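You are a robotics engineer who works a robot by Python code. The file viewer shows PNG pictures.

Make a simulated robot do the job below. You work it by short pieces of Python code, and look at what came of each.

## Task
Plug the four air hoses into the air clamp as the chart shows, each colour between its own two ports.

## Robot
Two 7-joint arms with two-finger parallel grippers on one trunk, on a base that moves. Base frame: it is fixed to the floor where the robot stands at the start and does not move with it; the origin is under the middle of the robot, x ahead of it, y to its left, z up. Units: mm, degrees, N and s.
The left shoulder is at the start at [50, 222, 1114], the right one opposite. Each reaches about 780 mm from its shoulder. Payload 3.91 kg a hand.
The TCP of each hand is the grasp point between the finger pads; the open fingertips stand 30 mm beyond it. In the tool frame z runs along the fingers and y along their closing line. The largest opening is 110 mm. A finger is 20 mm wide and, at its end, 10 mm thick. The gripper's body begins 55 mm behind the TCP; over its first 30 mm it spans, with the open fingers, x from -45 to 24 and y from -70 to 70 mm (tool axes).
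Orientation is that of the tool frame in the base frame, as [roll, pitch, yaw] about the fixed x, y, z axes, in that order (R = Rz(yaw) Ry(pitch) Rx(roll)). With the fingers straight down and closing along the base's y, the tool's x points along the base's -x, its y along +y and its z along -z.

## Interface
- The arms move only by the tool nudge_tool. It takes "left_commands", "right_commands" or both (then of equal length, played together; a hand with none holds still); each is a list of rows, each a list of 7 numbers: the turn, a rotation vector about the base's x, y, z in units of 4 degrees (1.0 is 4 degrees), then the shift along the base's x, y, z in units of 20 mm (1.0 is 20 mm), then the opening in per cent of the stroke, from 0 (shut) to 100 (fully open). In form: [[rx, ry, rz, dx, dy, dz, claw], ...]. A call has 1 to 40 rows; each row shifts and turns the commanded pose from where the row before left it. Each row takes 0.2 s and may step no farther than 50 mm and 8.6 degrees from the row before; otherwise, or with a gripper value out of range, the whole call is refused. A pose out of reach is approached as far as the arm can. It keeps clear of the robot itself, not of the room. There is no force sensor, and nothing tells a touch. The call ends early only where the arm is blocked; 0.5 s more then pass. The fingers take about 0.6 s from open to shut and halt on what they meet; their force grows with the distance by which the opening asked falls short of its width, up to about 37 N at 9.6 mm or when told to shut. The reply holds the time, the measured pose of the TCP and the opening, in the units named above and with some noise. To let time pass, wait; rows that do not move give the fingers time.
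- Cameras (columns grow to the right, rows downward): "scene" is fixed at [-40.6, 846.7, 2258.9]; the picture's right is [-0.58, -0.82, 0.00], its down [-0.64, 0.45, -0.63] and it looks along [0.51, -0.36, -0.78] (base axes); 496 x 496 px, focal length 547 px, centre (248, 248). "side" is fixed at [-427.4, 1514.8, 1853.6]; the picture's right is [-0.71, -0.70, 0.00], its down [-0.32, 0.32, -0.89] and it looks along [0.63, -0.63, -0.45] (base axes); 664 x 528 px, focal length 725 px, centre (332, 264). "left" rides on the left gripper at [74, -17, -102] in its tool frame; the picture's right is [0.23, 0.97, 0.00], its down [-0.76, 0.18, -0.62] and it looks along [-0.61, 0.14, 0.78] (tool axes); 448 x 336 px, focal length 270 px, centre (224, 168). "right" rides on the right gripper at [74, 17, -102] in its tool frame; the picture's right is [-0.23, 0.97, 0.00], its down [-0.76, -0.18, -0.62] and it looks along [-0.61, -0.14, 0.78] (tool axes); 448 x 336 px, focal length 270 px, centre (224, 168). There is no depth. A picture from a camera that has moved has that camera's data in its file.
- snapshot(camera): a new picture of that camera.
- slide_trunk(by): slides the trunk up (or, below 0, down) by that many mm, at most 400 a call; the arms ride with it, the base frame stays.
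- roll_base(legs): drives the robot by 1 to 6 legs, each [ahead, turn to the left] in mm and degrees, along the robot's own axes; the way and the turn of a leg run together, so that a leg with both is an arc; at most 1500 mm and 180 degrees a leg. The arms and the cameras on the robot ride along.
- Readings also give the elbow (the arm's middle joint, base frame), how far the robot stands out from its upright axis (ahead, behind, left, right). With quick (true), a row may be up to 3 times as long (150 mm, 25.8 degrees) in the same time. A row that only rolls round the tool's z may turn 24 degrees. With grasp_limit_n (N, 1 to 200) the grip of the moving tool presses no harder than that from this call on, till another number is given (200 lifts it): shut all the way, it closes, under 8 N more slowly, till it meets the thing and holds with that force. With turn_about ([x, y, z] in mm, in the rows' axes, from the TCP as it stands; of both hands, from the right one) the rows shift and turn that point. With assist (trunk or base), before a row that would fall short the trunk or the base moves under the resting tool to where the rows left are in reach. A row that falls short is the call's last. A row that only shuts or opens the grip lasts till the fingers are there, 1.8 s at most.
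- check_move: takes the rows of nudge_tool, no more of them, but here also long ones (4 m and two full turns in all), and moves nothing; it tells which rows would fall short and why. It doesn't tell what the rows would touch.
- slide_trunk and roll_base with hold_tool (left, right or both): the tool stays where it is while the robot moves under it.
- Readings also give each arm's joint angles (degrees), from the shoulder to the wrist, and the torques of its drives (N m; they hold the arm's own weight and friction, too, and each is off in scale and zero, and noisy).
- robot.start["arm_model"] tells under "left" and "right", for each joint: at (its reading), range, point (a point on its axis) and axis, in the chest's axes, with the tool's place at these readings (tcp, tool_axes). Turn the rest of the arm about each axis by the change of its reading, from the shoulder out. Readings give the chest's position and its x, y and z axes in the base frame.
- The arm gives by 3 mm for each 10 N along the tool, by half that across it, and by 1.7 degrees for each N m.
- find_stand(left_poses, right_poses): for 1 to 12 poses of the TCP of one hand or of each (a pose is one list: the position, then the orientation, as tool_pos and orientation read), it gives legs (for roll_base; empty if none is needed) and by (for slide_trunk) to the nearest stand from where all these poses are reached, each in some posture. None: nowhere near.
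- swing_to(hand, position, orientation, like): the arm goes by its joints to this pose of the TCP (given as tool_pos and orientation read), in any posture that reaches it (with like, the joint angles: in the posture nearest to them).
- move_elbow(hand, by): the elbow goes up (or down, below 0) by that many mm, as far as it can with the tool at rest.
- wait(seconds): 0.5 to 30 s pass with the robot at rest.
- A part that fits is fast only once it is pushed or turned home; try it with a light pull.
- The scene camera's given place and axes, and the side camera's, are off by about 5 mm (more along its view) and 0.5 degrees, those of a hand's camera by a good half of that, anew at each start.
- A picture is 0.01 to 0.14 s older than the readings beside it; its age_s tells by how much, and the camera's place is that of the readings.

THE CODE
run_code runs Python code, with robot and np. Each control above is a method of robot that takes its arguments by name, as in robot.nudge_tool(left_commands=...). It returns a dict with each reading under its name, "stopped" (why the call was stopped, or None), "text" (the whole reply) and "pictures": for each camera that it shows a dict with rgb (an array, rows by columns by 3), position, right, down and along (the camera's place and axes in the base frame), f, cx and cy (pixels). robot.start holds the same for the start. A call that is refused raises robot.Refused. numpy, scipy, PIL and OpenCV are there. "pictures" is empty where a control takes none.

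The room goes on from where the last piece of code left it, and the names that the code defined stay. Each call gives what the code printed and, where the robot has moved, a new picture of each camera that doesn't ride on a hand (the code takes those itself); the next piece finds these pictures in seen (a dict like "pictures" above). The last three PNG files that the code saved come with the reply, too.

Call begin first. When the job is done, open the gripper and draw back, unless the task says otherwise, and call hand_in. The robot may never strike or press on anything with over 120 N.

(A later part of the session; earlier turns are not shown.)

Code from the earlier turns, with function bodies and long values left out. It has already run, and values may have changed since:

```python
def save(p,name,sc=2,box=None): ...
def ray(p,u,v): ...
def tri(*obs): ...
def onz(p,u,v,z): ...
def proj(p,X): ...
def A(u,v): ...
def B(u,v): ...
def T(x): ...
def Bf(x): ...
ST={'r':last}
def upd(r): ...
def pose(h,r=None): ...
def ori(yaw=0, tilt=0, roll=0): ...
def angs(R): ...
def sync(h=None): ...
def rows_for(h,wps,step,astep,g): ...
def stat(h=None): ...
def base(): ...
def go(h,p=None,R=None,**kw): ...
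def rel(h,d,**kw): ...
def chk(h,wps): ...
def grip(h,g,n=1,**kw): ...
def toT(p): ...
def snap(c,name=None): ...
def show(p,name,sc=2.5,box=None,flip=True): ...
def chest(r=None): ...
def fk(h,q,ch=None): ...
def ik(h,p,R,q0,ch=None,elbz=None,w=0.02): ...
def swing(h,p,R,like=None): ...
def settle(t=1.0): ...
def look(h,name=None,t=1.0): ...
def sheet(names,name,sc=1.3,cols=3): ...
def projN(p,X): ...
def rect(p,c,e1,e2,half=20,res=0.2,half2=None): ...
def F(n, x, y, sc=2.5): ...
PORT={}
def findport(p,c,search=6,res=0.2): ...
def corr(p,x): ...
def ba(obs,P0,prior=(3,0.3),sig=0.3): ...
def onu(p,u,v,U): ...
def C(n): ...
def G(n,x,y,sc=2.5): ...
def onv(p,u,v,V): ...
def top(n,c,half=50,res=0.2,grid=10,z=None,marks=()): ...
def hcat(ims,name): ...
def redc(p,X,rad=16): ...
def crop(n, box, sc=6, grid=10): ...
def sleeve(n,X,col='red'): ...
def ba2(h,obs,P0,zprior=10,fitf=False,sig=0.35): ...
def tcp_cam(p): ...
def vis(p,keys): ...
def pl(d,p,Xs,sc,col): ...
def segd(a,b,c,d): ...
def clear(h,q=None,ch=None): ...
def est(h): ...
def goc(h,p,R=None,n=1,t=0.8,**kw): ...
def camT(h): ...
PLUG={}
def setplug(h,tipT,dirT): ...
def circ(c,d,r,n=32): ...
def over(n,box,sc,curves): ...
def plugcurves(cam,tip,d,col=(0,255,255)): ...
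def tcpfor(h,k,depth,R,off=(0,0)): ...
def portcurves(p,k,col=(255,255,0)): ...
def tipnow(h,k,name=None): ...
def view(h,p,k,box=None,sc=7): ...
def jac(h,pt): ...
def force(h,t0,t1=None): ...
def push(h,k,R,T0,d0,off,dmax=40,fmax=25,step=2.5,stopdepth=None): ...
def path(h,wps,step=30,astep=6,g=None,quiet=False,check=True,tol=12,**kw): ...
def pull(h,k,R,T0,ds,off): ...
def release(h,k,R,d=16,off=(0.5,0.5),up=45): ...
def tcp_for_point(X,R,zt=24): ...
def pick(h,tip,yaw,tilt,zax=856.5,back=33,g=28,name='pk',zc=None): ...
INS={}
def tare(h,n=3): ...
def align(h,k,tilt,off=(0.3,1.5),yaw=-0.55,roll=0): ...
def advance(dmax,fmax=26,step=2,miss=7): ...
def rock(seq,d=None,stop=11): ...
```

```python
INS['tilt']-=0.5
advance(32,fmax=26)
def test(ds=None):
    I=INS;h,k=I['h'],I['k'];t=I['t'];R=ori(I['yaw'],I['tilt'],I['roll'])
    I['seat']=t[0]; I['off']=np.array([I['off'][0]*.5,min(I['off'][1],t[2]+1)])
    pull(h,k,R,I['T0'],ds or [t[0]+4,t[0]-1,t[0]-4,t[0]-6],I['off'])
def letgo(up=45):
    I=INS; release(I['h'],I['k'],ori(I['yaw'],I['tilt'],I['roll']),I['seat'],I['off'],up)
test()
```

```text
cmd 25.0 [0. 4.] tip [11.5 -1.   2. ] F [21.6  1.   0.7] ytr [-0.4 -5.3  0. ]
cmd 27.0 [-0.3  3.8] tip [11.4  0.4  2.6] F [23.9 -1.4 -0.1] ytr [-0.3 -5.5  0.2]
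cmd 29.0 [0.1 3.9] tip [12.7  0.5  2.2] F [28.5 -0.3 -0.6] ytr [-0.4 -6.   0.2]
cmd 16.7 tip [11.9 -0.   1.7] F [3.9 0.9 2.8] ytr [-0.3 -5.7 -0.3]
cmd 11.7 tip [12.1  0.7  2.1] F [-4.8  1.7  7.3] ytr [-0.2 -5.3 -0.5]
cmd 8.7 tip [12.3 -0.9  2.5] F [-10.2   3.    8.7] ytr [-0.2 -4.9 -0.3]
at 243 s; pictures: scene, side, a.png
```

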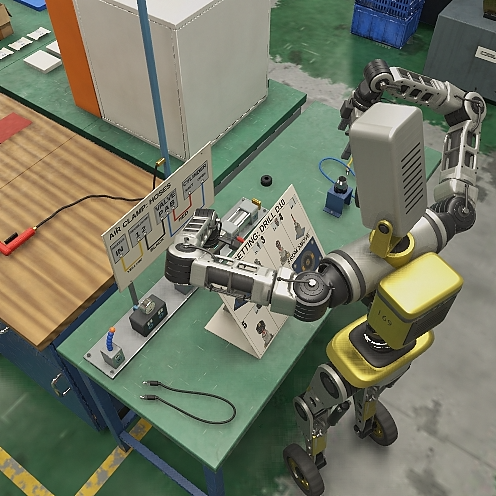

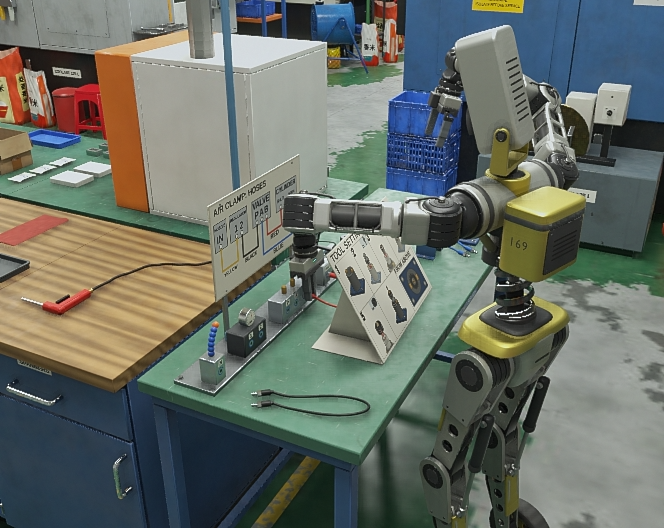

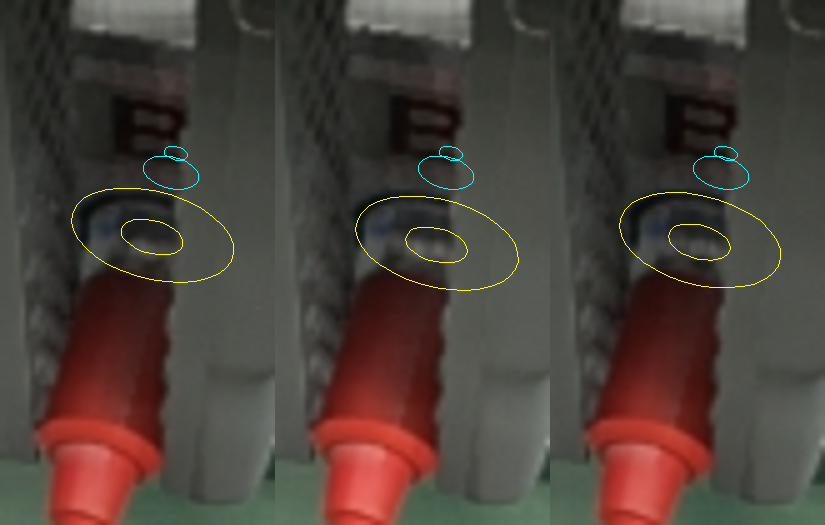

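```python
letgo()
go('left',(880,10,960),ori(0,-3),g=100,step=15);p=look('left','S8');show(p,'a.png');print(clear('left'))
path('left',[((880,250,965),ori(0,-3)),((830,340,965),ori(10,-3))],step=20)
go('left',(812,450,930),ori(15,-5),g=28,step=20)
p=look('left','K3');show(p,'b.png');top('K3',(800,465,856.5),55,0.16).save('c.png')
```

```text
gap 30.4
left p [898.1  52.2 962.5] ytr [-0.3 -5.1 -0.4] gap 30.4 elb [ 786.7  286.5 1262.2] q [98.5, 45.5, -118.7, 92.1, -79.4, 69.2, -116.2]
left p [880.8   9.2 959.9] ytr [ 0.2 -3.   0.2] gap 109.9 elb [ 798.4  257.9 1263.1] q [97.7, 39.4, -117.9, 93.8, -82.1, 67.8, -107.1]
(108, 150, 105)
left p [831.2 338.7 964. ] ytr [10.  -3.  -0.1] gap 109.9 elb [ 592.4  471.8 1222.1] q [103.7, 99.7, -118.5, 108.2, -94.9, 78.8, -138.6]
left p [809.9 449.  928.7] ytr [15.1 -5.4 -0.2] gap 31.0 elb [ 560.1  478.5 1216.6] q [97.7, 106.3, -117.4, 92.8, -90.9, 75.1, -156.0]
at 256 s; pictures: scene, side, a.png, b.png, c.png
```

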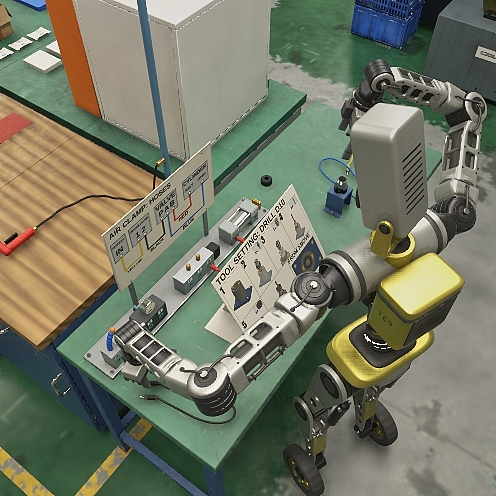

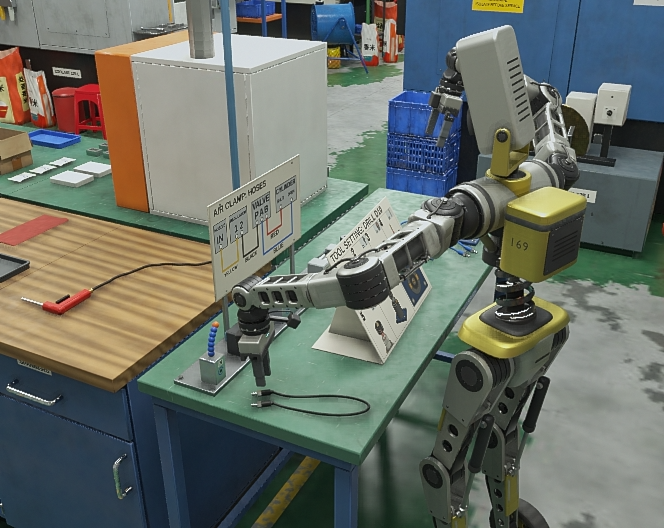

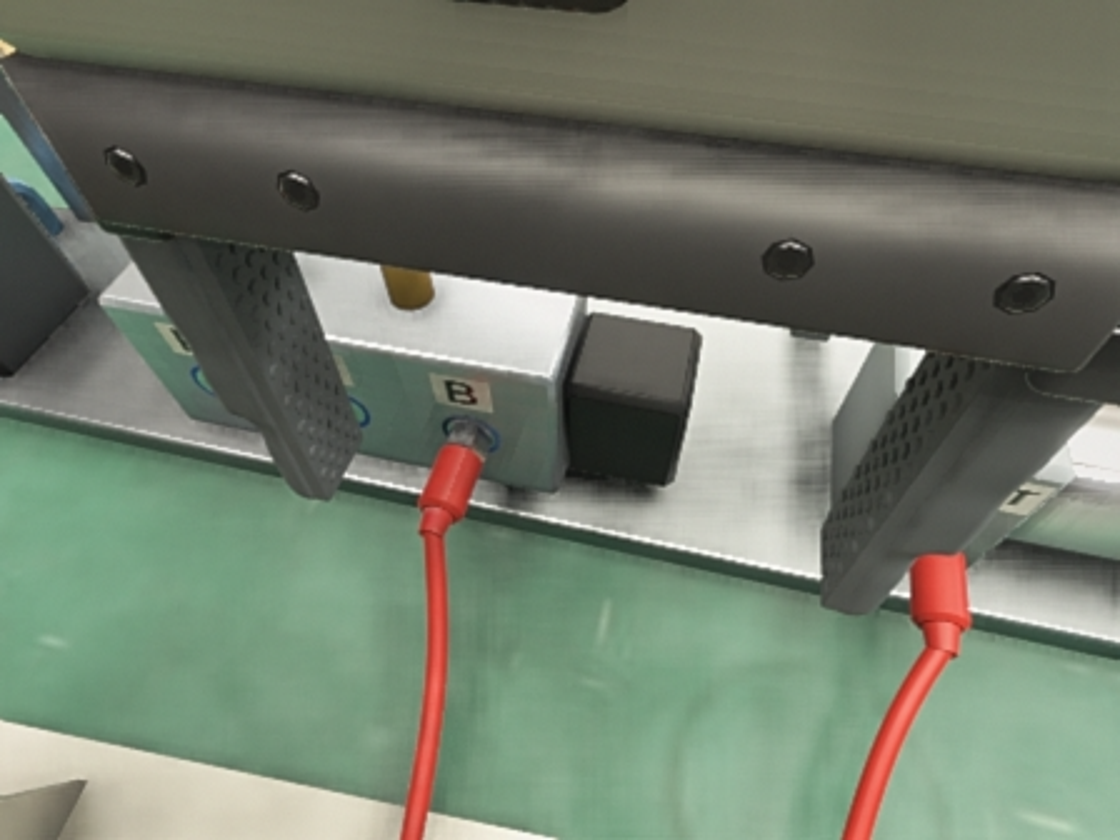

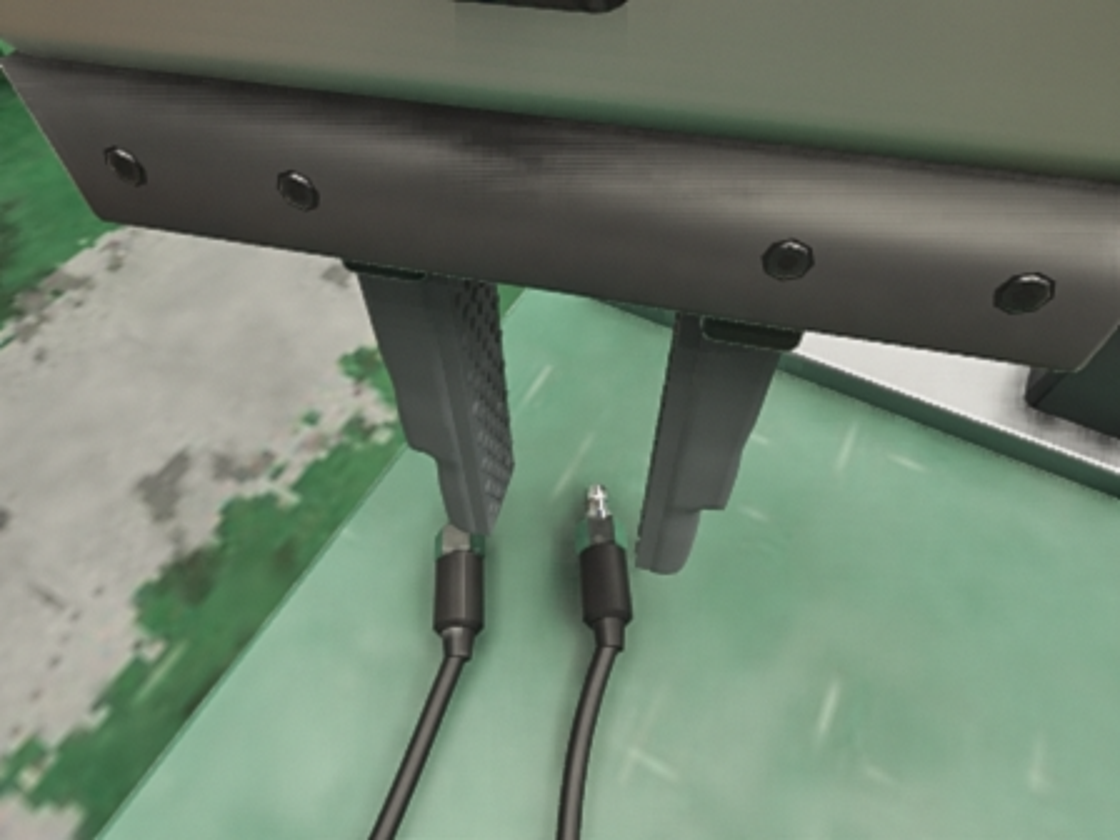

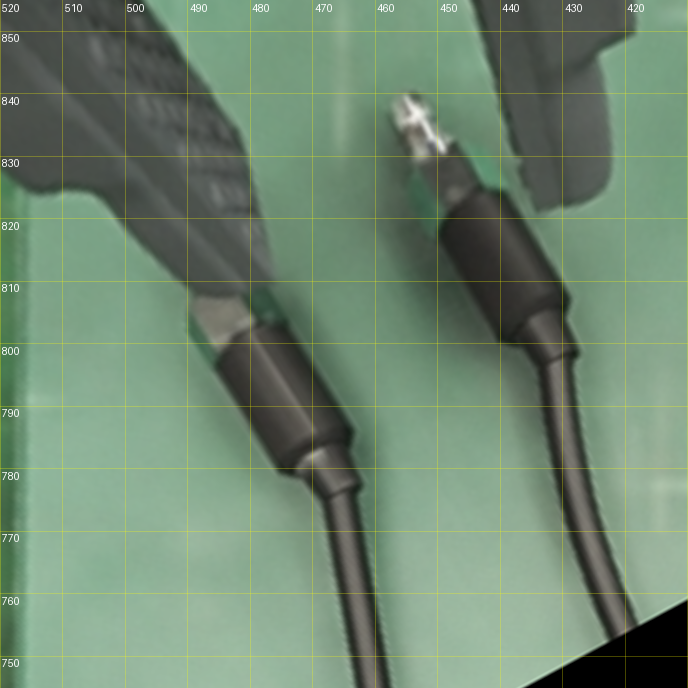

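```python
go('left',(812,440,920),ori(30,-7),step=15,quiet=True)
pick('left',(839.5,456),30,-7)
```

```text
left p [813.3 439.4 895.9] ytr [30.  -6.7  0.1] gap 31.0 elb [ 580.5  474.1 1222.3] q [94.6, 101.8, -122.7, 89.2, -86.1, 67.2, -141.9]
(241, 277, 245)
left p [813.8 440.3 881.8] ytr [30.  -6.7  0.1] gap 31.0 elb [ 589.2  474.3 1219.9] q [93.5, 100.1, -124.9, 88.0, -84.8, 63.9, -142.3]
(240, 275, 246)
gap 12.7
(array([-33.5,   0. ,  21.2]), array([-1. ,  0. , -0.1]))
at 265 s; pictures: scene, side, a.png
```

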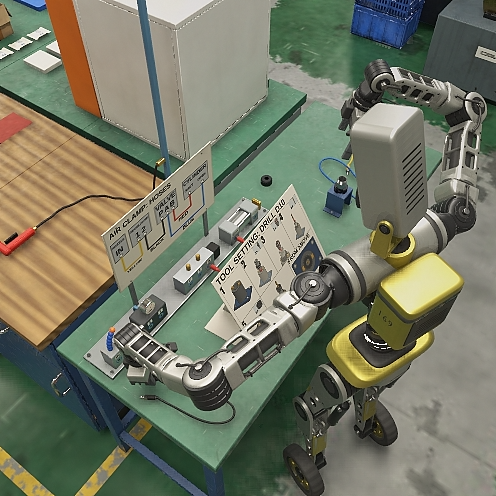

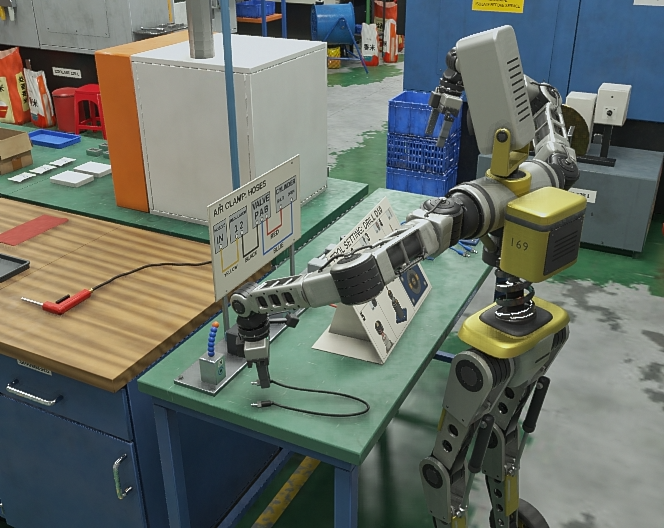

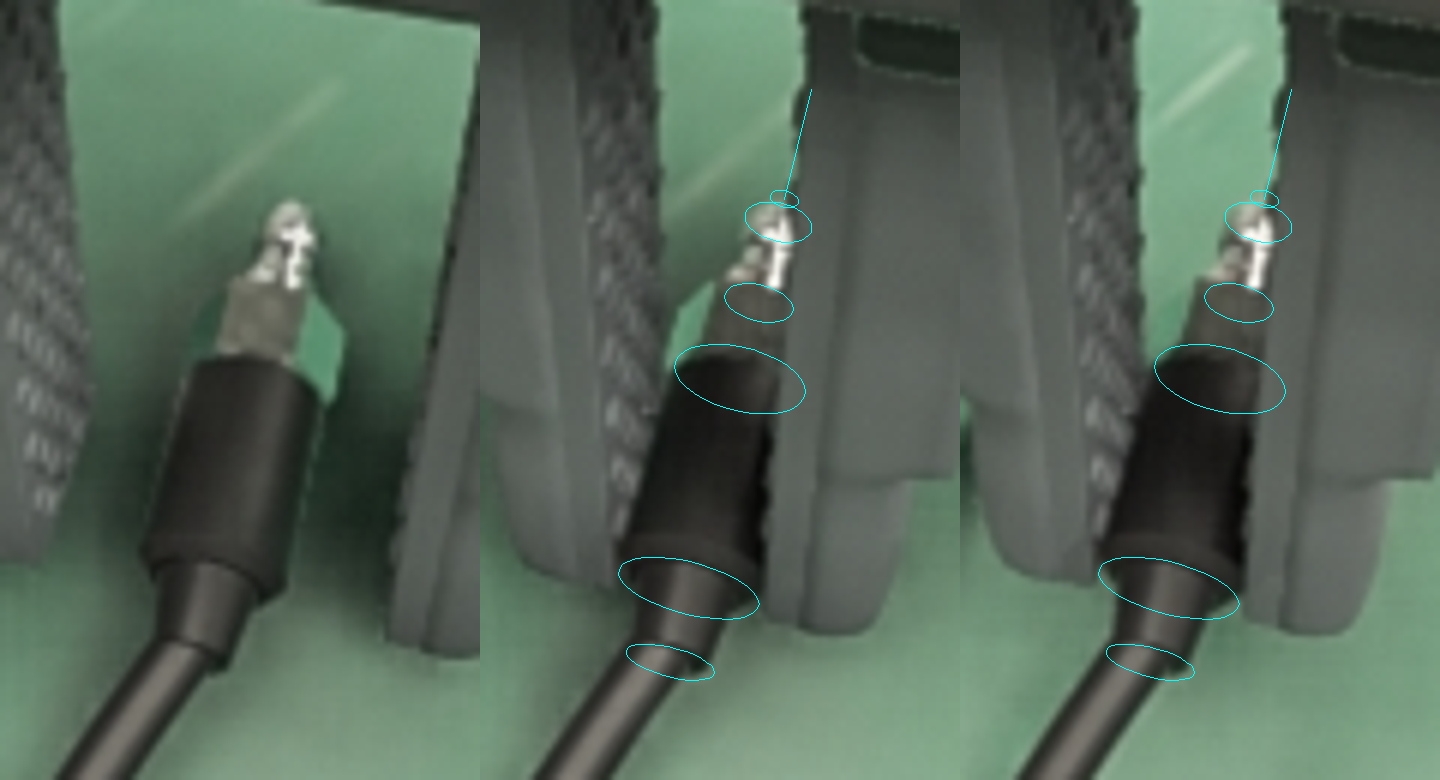

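```python
setplug('left',(-32.4,0,21.9),PLUG['left'][1])
path('left',[((850,380,935),ori(15,-6)),((872,300,945),ori(0,-5)),((878,220,945),ori(0,-5))],step=15);print(clear('left'))
r=upd(robot.move_elbow(hand='left',by=60));print(clear('left'))
go('left',(878,160,935),ori(0,-5),step=12);print(clear('left'))
show(look('left'),'a.png')
```

```text
left p [875.7 219.5 944. ] ytr [ 0.  -5.1 -0.1] gap 12.7 elb [ 703.   413.4 1231.9] q [90.5, 75.4, -110.9, 102.2, -90.3, 73.4, -131.7]
(98, 220, 115)
(103, 227, 115)
left p [876.4 160.6 935. ] ytr [ 0.  -5.1 -0.1] gap 12.7 elb [ 746.2  368.4 1258.6] q [101.8, 62.7, -127.9, 101.4, -85.1, 64.7, -123.2]
(89, 198, 115)
at 273 s; pictures: scene, side, a.png
```

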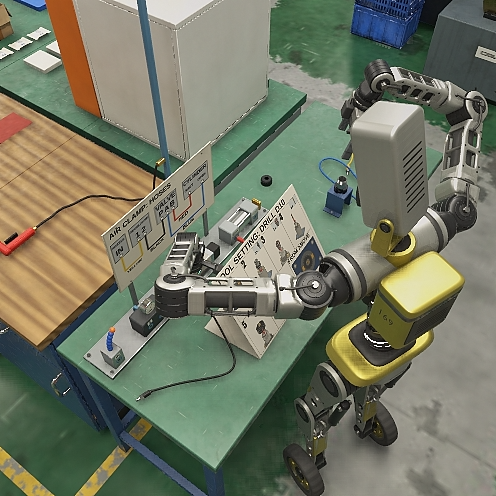

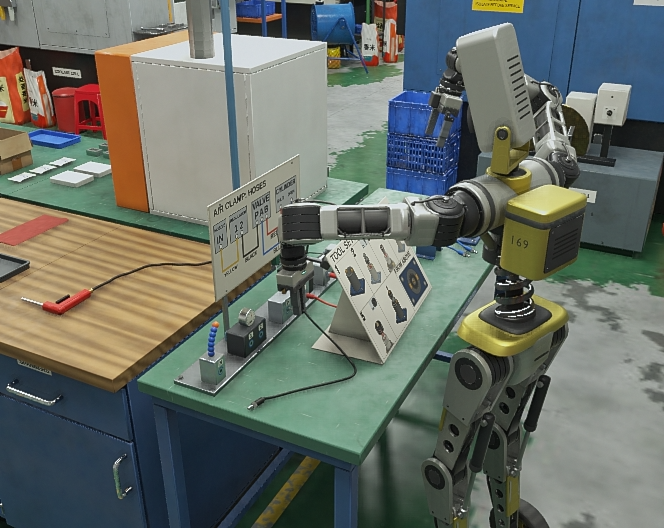

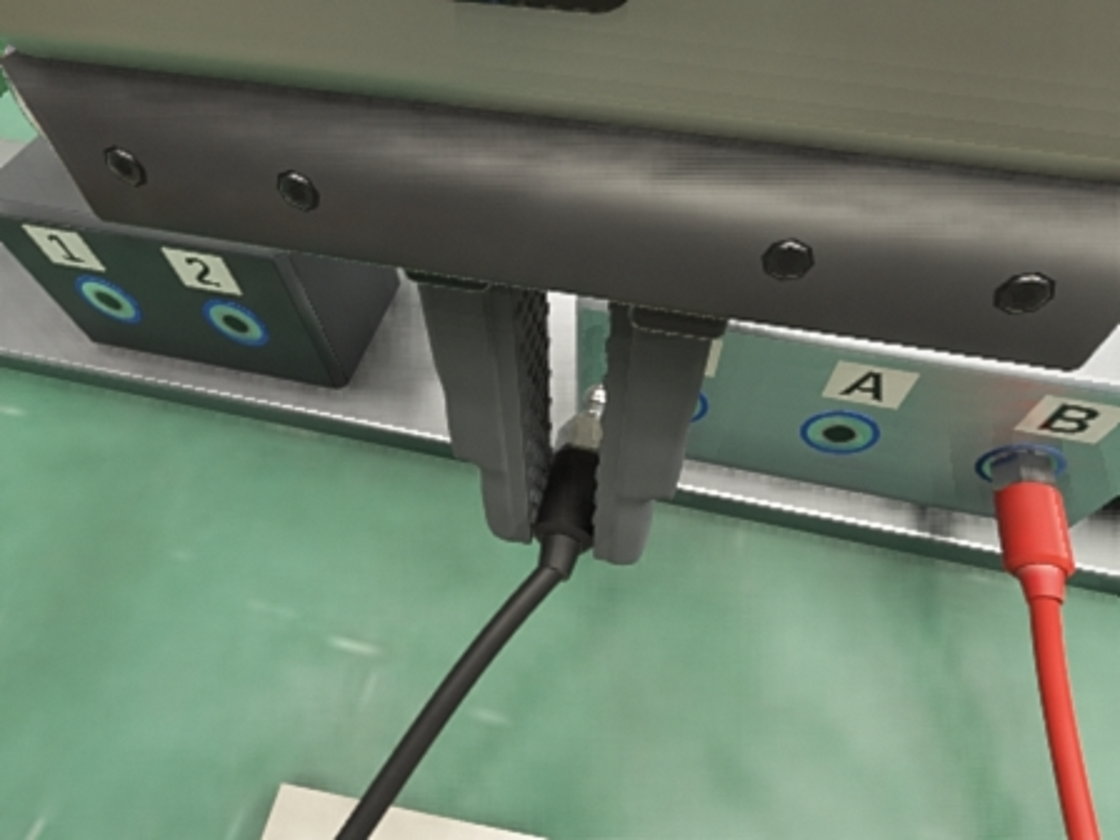

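```python
align('left','P',-5.2,off=(-0.3,1.5))
advance(10)
```

```text
left p [881.8 143.4 917.5] ytr [-0.5 -5.  -0.1] gap 12.7 elb [ 758.4  348.5 1247.5] q [97.5, 58.9, -125.8, 98.4, -85.4, 62.9, -122.5]
left p [884.4 143.7 915.5] ytr [-0.6 -5.  -0.2] gap 12.7 elb [ 758.9  351.1 1245.4] q [97.1, 58.4, -125.5, 97.5, -85.2, 62.8, -123.0]
(85, 180, 123)
tip-port [-2.3 -0.3  0.4] cmd [-2.  -0.3  1.5] ytr [-0.6 -5.1 -0.1] gap 12.7
cmd 0.0 [-0.3  1.5] tip [-2.8  0.5  0.3] F [-0.   0.  -0.1] ytr [-0.6 -5.1 -0.1]
cmd 2.0 [-0.3  1.5] tip [ 0.8  0.1 -0. ] F [-0.1 -0.1 -0.3] ytr [-0.6 -5.1 -0.1]
cmd 4.0 [-0.3  1.5] tip [ 1.8 -0.7  1.9] F [ 2.   1.6 -2.7] ytr [-0.8 -5.1 -0.2]
cmd 6.0 [-0.3  1.5] tip [3.4 0.4 2.8] F [ 3.   1.  -2.9] ytr [-0.7 -5.1 -0.1]
cmd 8.0 [-0.6  2.1] tip [4.3 0.2 1.9] F [ 4.   1.6 -0.5] ytr [-0.8 -5.   0.3]
cmd 10.0 [-1.1  2.2] tip [ 4.6 -0.4  1.8] F [ 5.8  1.  -0.9] ytr [-0.8 -5.2  0.3]
at 288 s; pictures: scene, side, b.png, a.png
```

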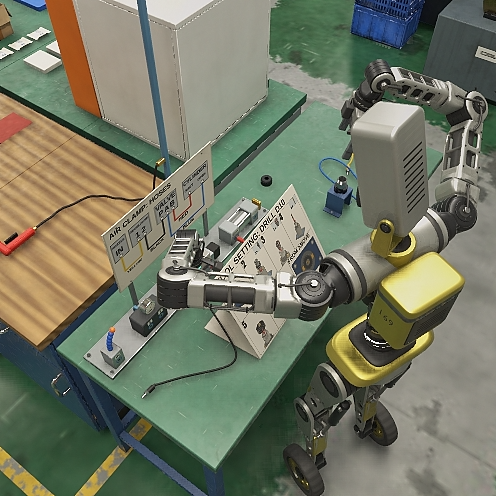

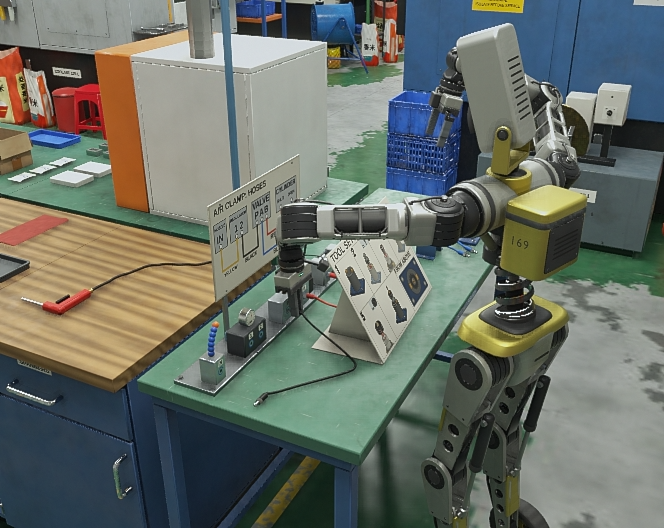

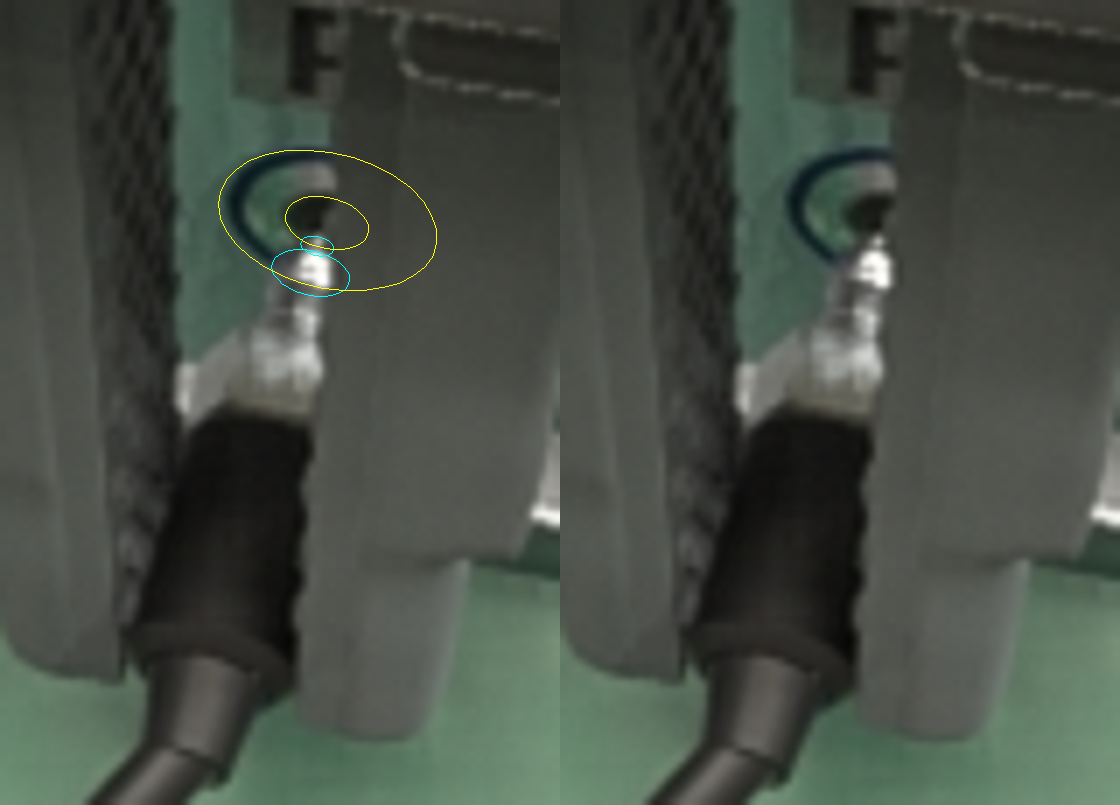

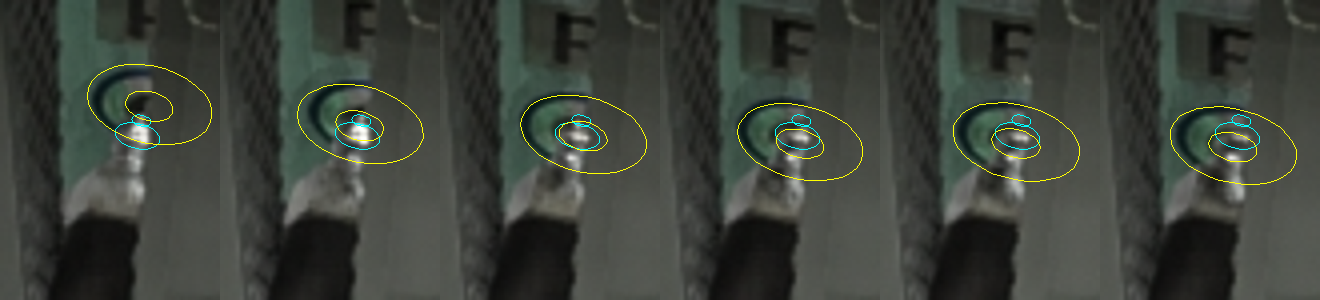

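```python
advance(34,fmax=24)
```

```text
cmd 12.0 [-1.4  2.5] tip [ 6.8 -0.2  2.7] F [ 6.2 -0.4 -1.3] ytr [-0.6 -5.2  0.5]
cmd 14.0 [-1.3  2.7] tip [ 7.2 -0.5  2.2] F [ 8.5  0.4 -1.4] ytr [-0.7 -5.3  0.3]
cmd 16.0 [-1.4  3. ] tip [ 7.1 -0.1  1.8] F [12.1 -1.1 -2. ] ytr [-0.7 -5.3  0.2]
cmd 18.0 [-1.1  3.5] tip [ 8.9 -0.4  2. ] F [14.8  0.7 -2.2] ytr [-1.  -5.5  0. ]
cmd 20.0 [-1.3  4. ] tip [12.1 -0.7  2.7] F [12.1  0.7 -1.2] ytr [-1.  -5.1 -0. ]
cmd 22.0 [-1.5  4.2] tip [12.9 -1.3  1.5] F [14.9  0.3 -2. ] ytr [-0.9 -5.2  0. ]
cmd 24.0 [-1.6  4.7] tip [13.1 -1.1  2.1] F [16.8  0.5 -0.4] ytr [-0.9 -5.4 -0. ]
cmd 26.0 [-1.7  4.8] tip [12.7 -0.2  1.6] F [21.8  0.  -1.4] ytr [-0.9 -5.4  0.4]
cmd 28.0 [-1.7  5.1] tip [12.4 -1.3  0.8] F [25.7  0.3 -2.4] ytr [-1.  -5.8  0.6]
at 296 s; pictures: scene, side, a.png
```

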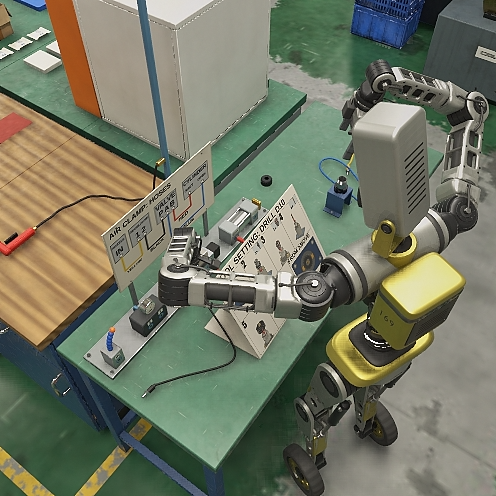

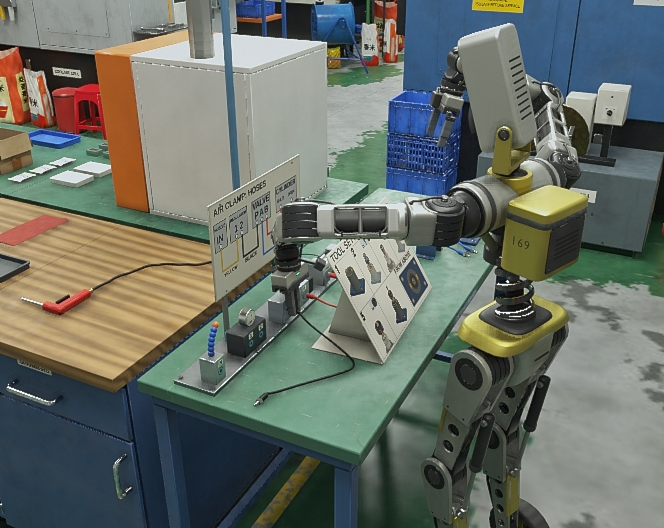

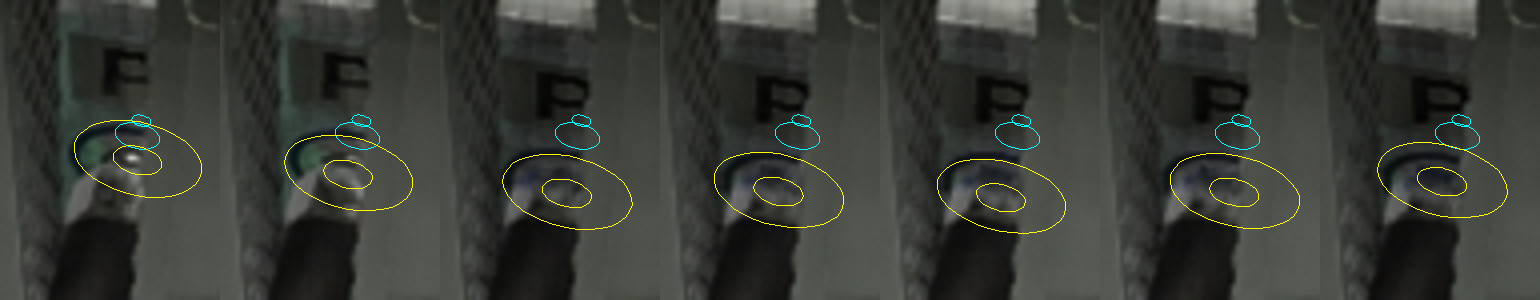

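```python
test()
```

```text
cmd 16.4 tip [12.3 -1.3  0.9] F [ 6.2  2.3 -2.9] ytr [-0.7 -5.2 -0.3]
cmd 11.4 tip [13.2 -1.   1.3] F [-3.   2.2 -1. ] ytr [-0.8 -4.6 -0.2]
cmd 8.4 tip [12.8 -0.8  2. ] F [-8.8  2.   0. ] ytr [-0.6 -4.1 -0.2]
at 300 s; pictures: scene, side, a.png
```

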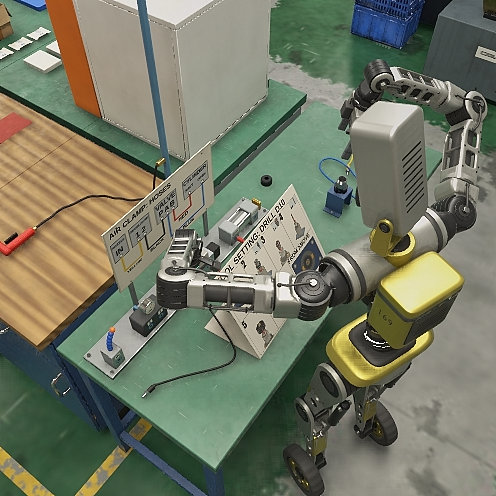

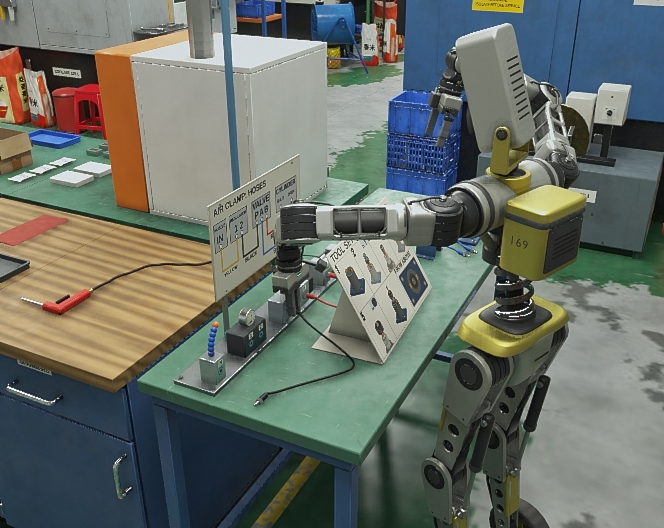

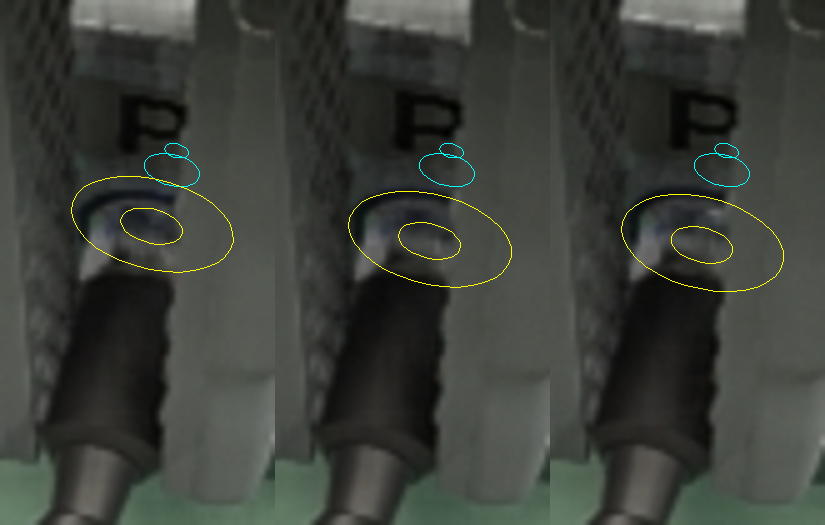

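```python
letgo()
path('left',[((880,250,970),ori(0,-3)),((830,350,970),ori(20,0))],step=20,quiet=True)
go('left',(790,470,950),ori(60,10),g=50,step=20)
p=look('left','K4');show(p,'b.png');top('K4',(795,480,856.5),60,0.16).save('c.png')
```

```text
gap 30.3
left p [899.5 142.5 961.4] ytr [-0.8 -4.6 -0. ] gap 30.3 elb [ 750.4  356.4 1257.9] q [101.1, 60.0, -121.7, 97.4, -83.0, 70.0, -124.9]
left p [787.7 470.4 949.9] ytr [59.8  9.5 -0.1] gap 54.8 elb [ 491.2  479.2 1200.9] q [103.4, 119.8, -116.4, 106.7, -110.1, 75.0, -106.4]
at 309 s; pictures: scene, side, b.png, c.png
```

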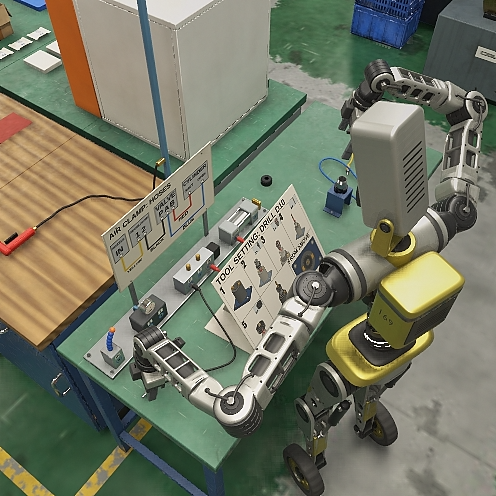

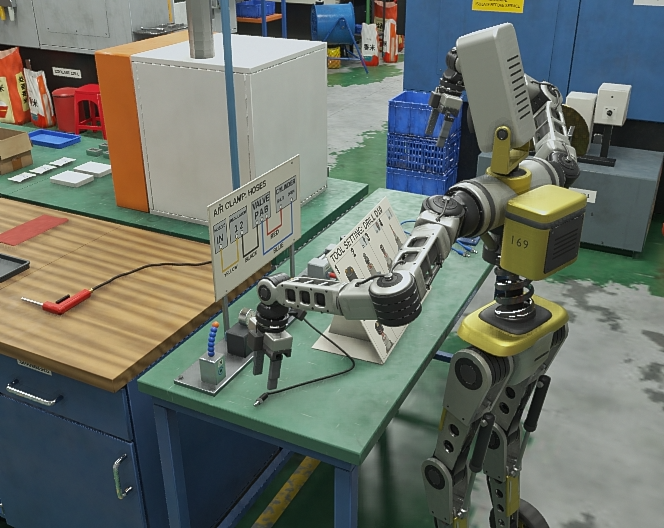

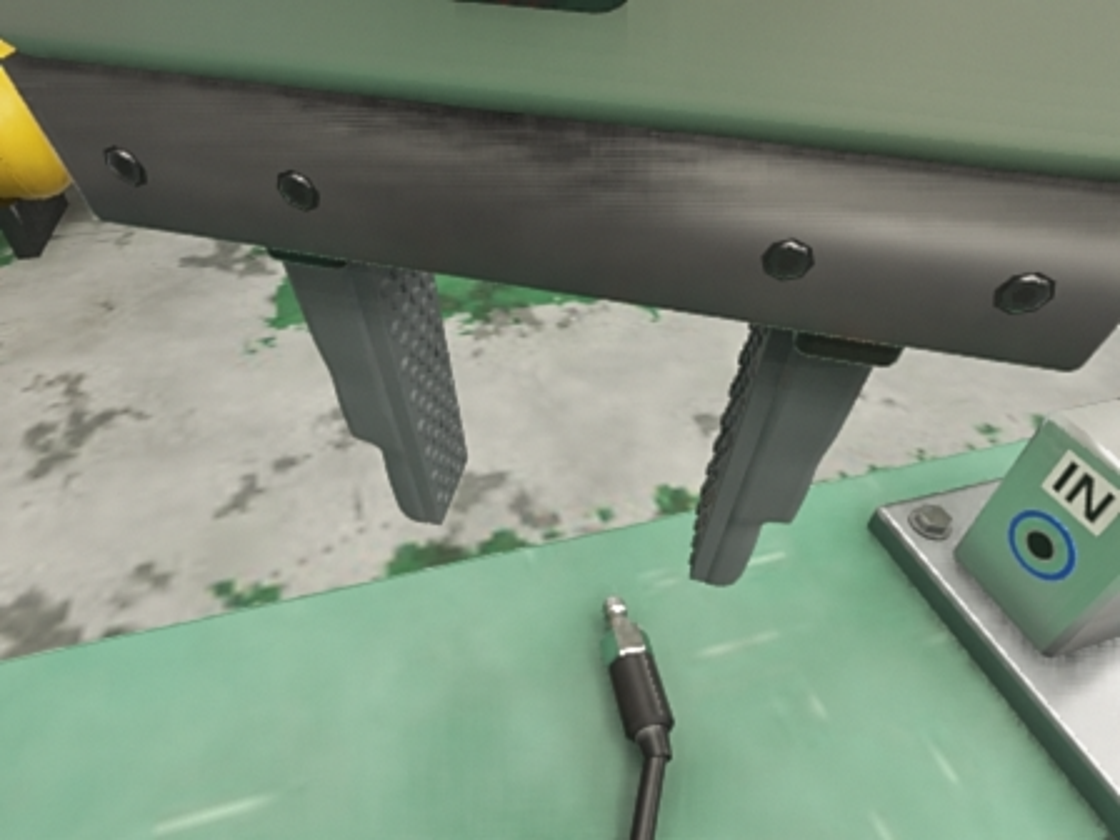

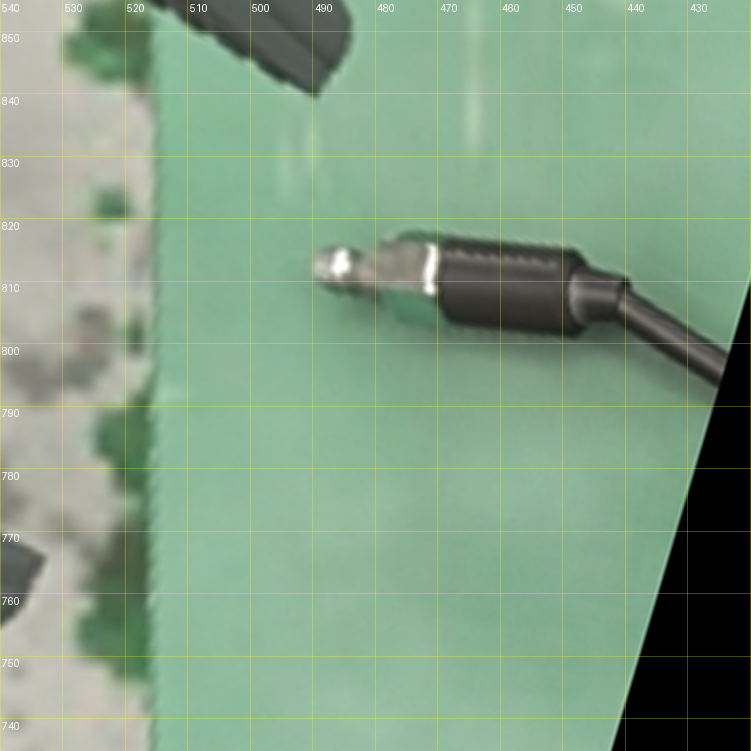

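```python
go('left',(809,450,915),ori(84,15),g=28,step=15,quiet=True)
pick('left',(812,490),84,15,back=32)
```

```text
left p [807.3 449.7 897.7] ytr [83.9 15.2  0.2] gap 30.6 elb [ 562.9  479.4 1217.9] q [101.0, 105.6, -129.7, 102.3, -115.8, 67.6, -67.2]
(192, 283, 192)
left p [808.8 450.7 883.9] ytr [83.9 15.2  0.2] gap 30.6 elb [ 574.8  474.8 1229.9] q [93.8, 102.5, -127.9, 100.7, -114.6, 62.2, -64.8]
(195, 281, 195)
gap 13.5
(array([-30.8,   0. ,  36.1]), array([-1. ,  0. ,  0.3]))
at 318 s; pictures: scene, side, a.png
```

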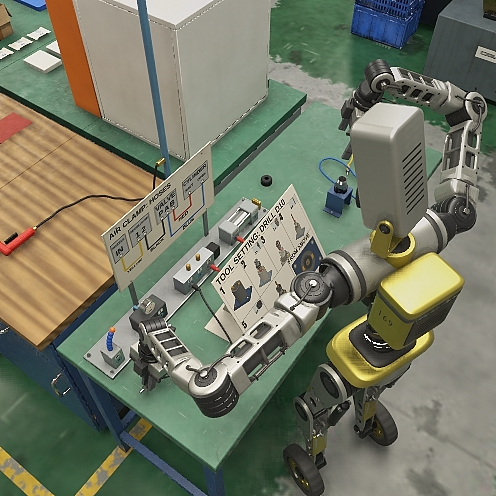

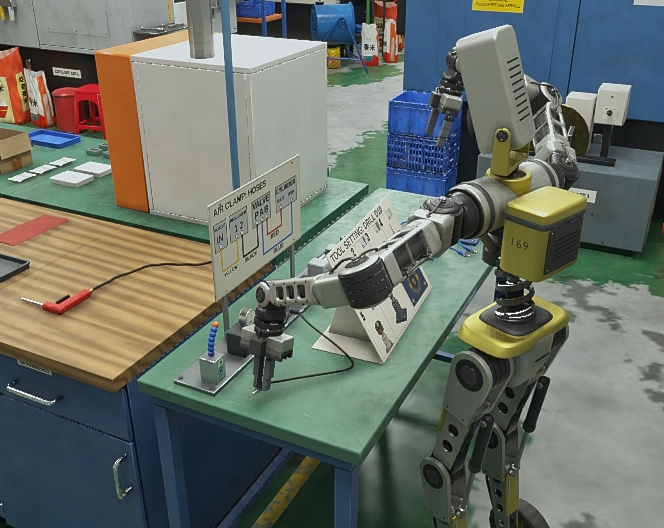

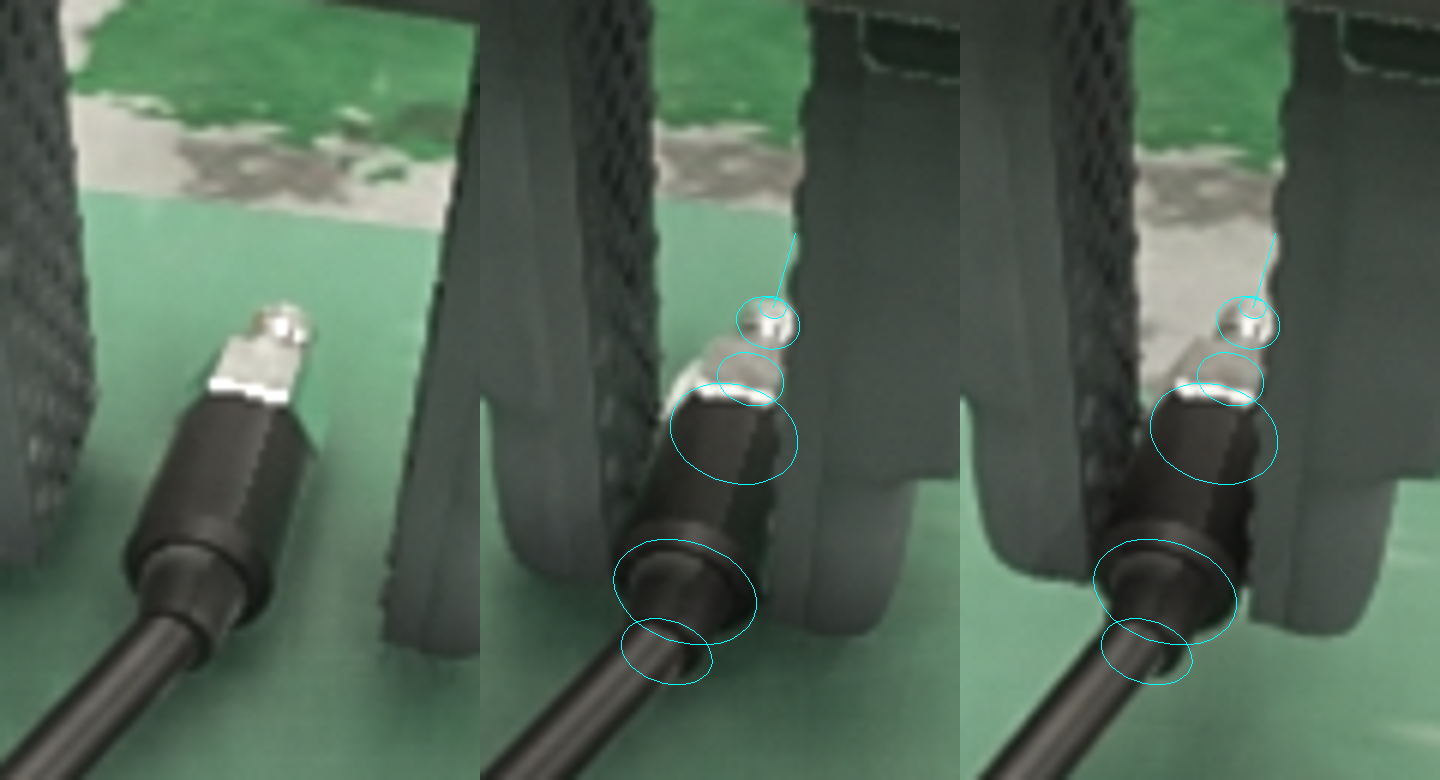

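```python
PORT['2']=np.array([921.4,276.9,890.5]);PORT['1']=np.array([921.6,322.0,890.6]);PORT['IN']=np.array([923.0,452.3,890.5])
path('left',[((835,390,925),ori(40,16)),((858,320,922),ori(0,16.5))],step=15);print(clear('left'))
p=look('left','T1');show(p,'c.png')
for k in ['2','1']: print(k,findport(C(p),PORT[k])[:2])
align('left','2',16.5,off=(-0.3,1.5))
```

```text
left p [857.6 321.2 922. ] ytr [ 0.4 16.4  0. ] gap 13.4 elb [ 588.9  473.4 1224.8] q [86.3, 99.7, -112.5, 115.3, -114.2, 54.3, -133.3]
(109, 272, 109)
2 (array([921.4, 278. , 891.7]), 0.9856933951377869)
1 (array([921.6, 323.4, 891.5]), 0.5772562026977539)
left p [871.8 275.7 917.7] ytr [-0.6 16.5  0. ] gap 13.4 elb [ 631.5  459.3 1223.3] q [85.2, 91.5, -112.1, 115.2, -116.8, 55.4, -125.1]
left p [877.3 276.6 919.1] ytr [-0.6 16.5  0. ] gap 13.4 elb [ 631.5  460.2 1219.6] q [85.3, 90.9, -111.7, 114.0, -115.9, 55.4, -125.9]
(80, 255, 80)
tip-port [-1.6 -1.4  2.2] cmd [-2.  -0.3  1.5] ytr [-0.6 16.4 -0. ] gap 13.4
at 330 s; pictures: scene, side, c.png, b.png
```

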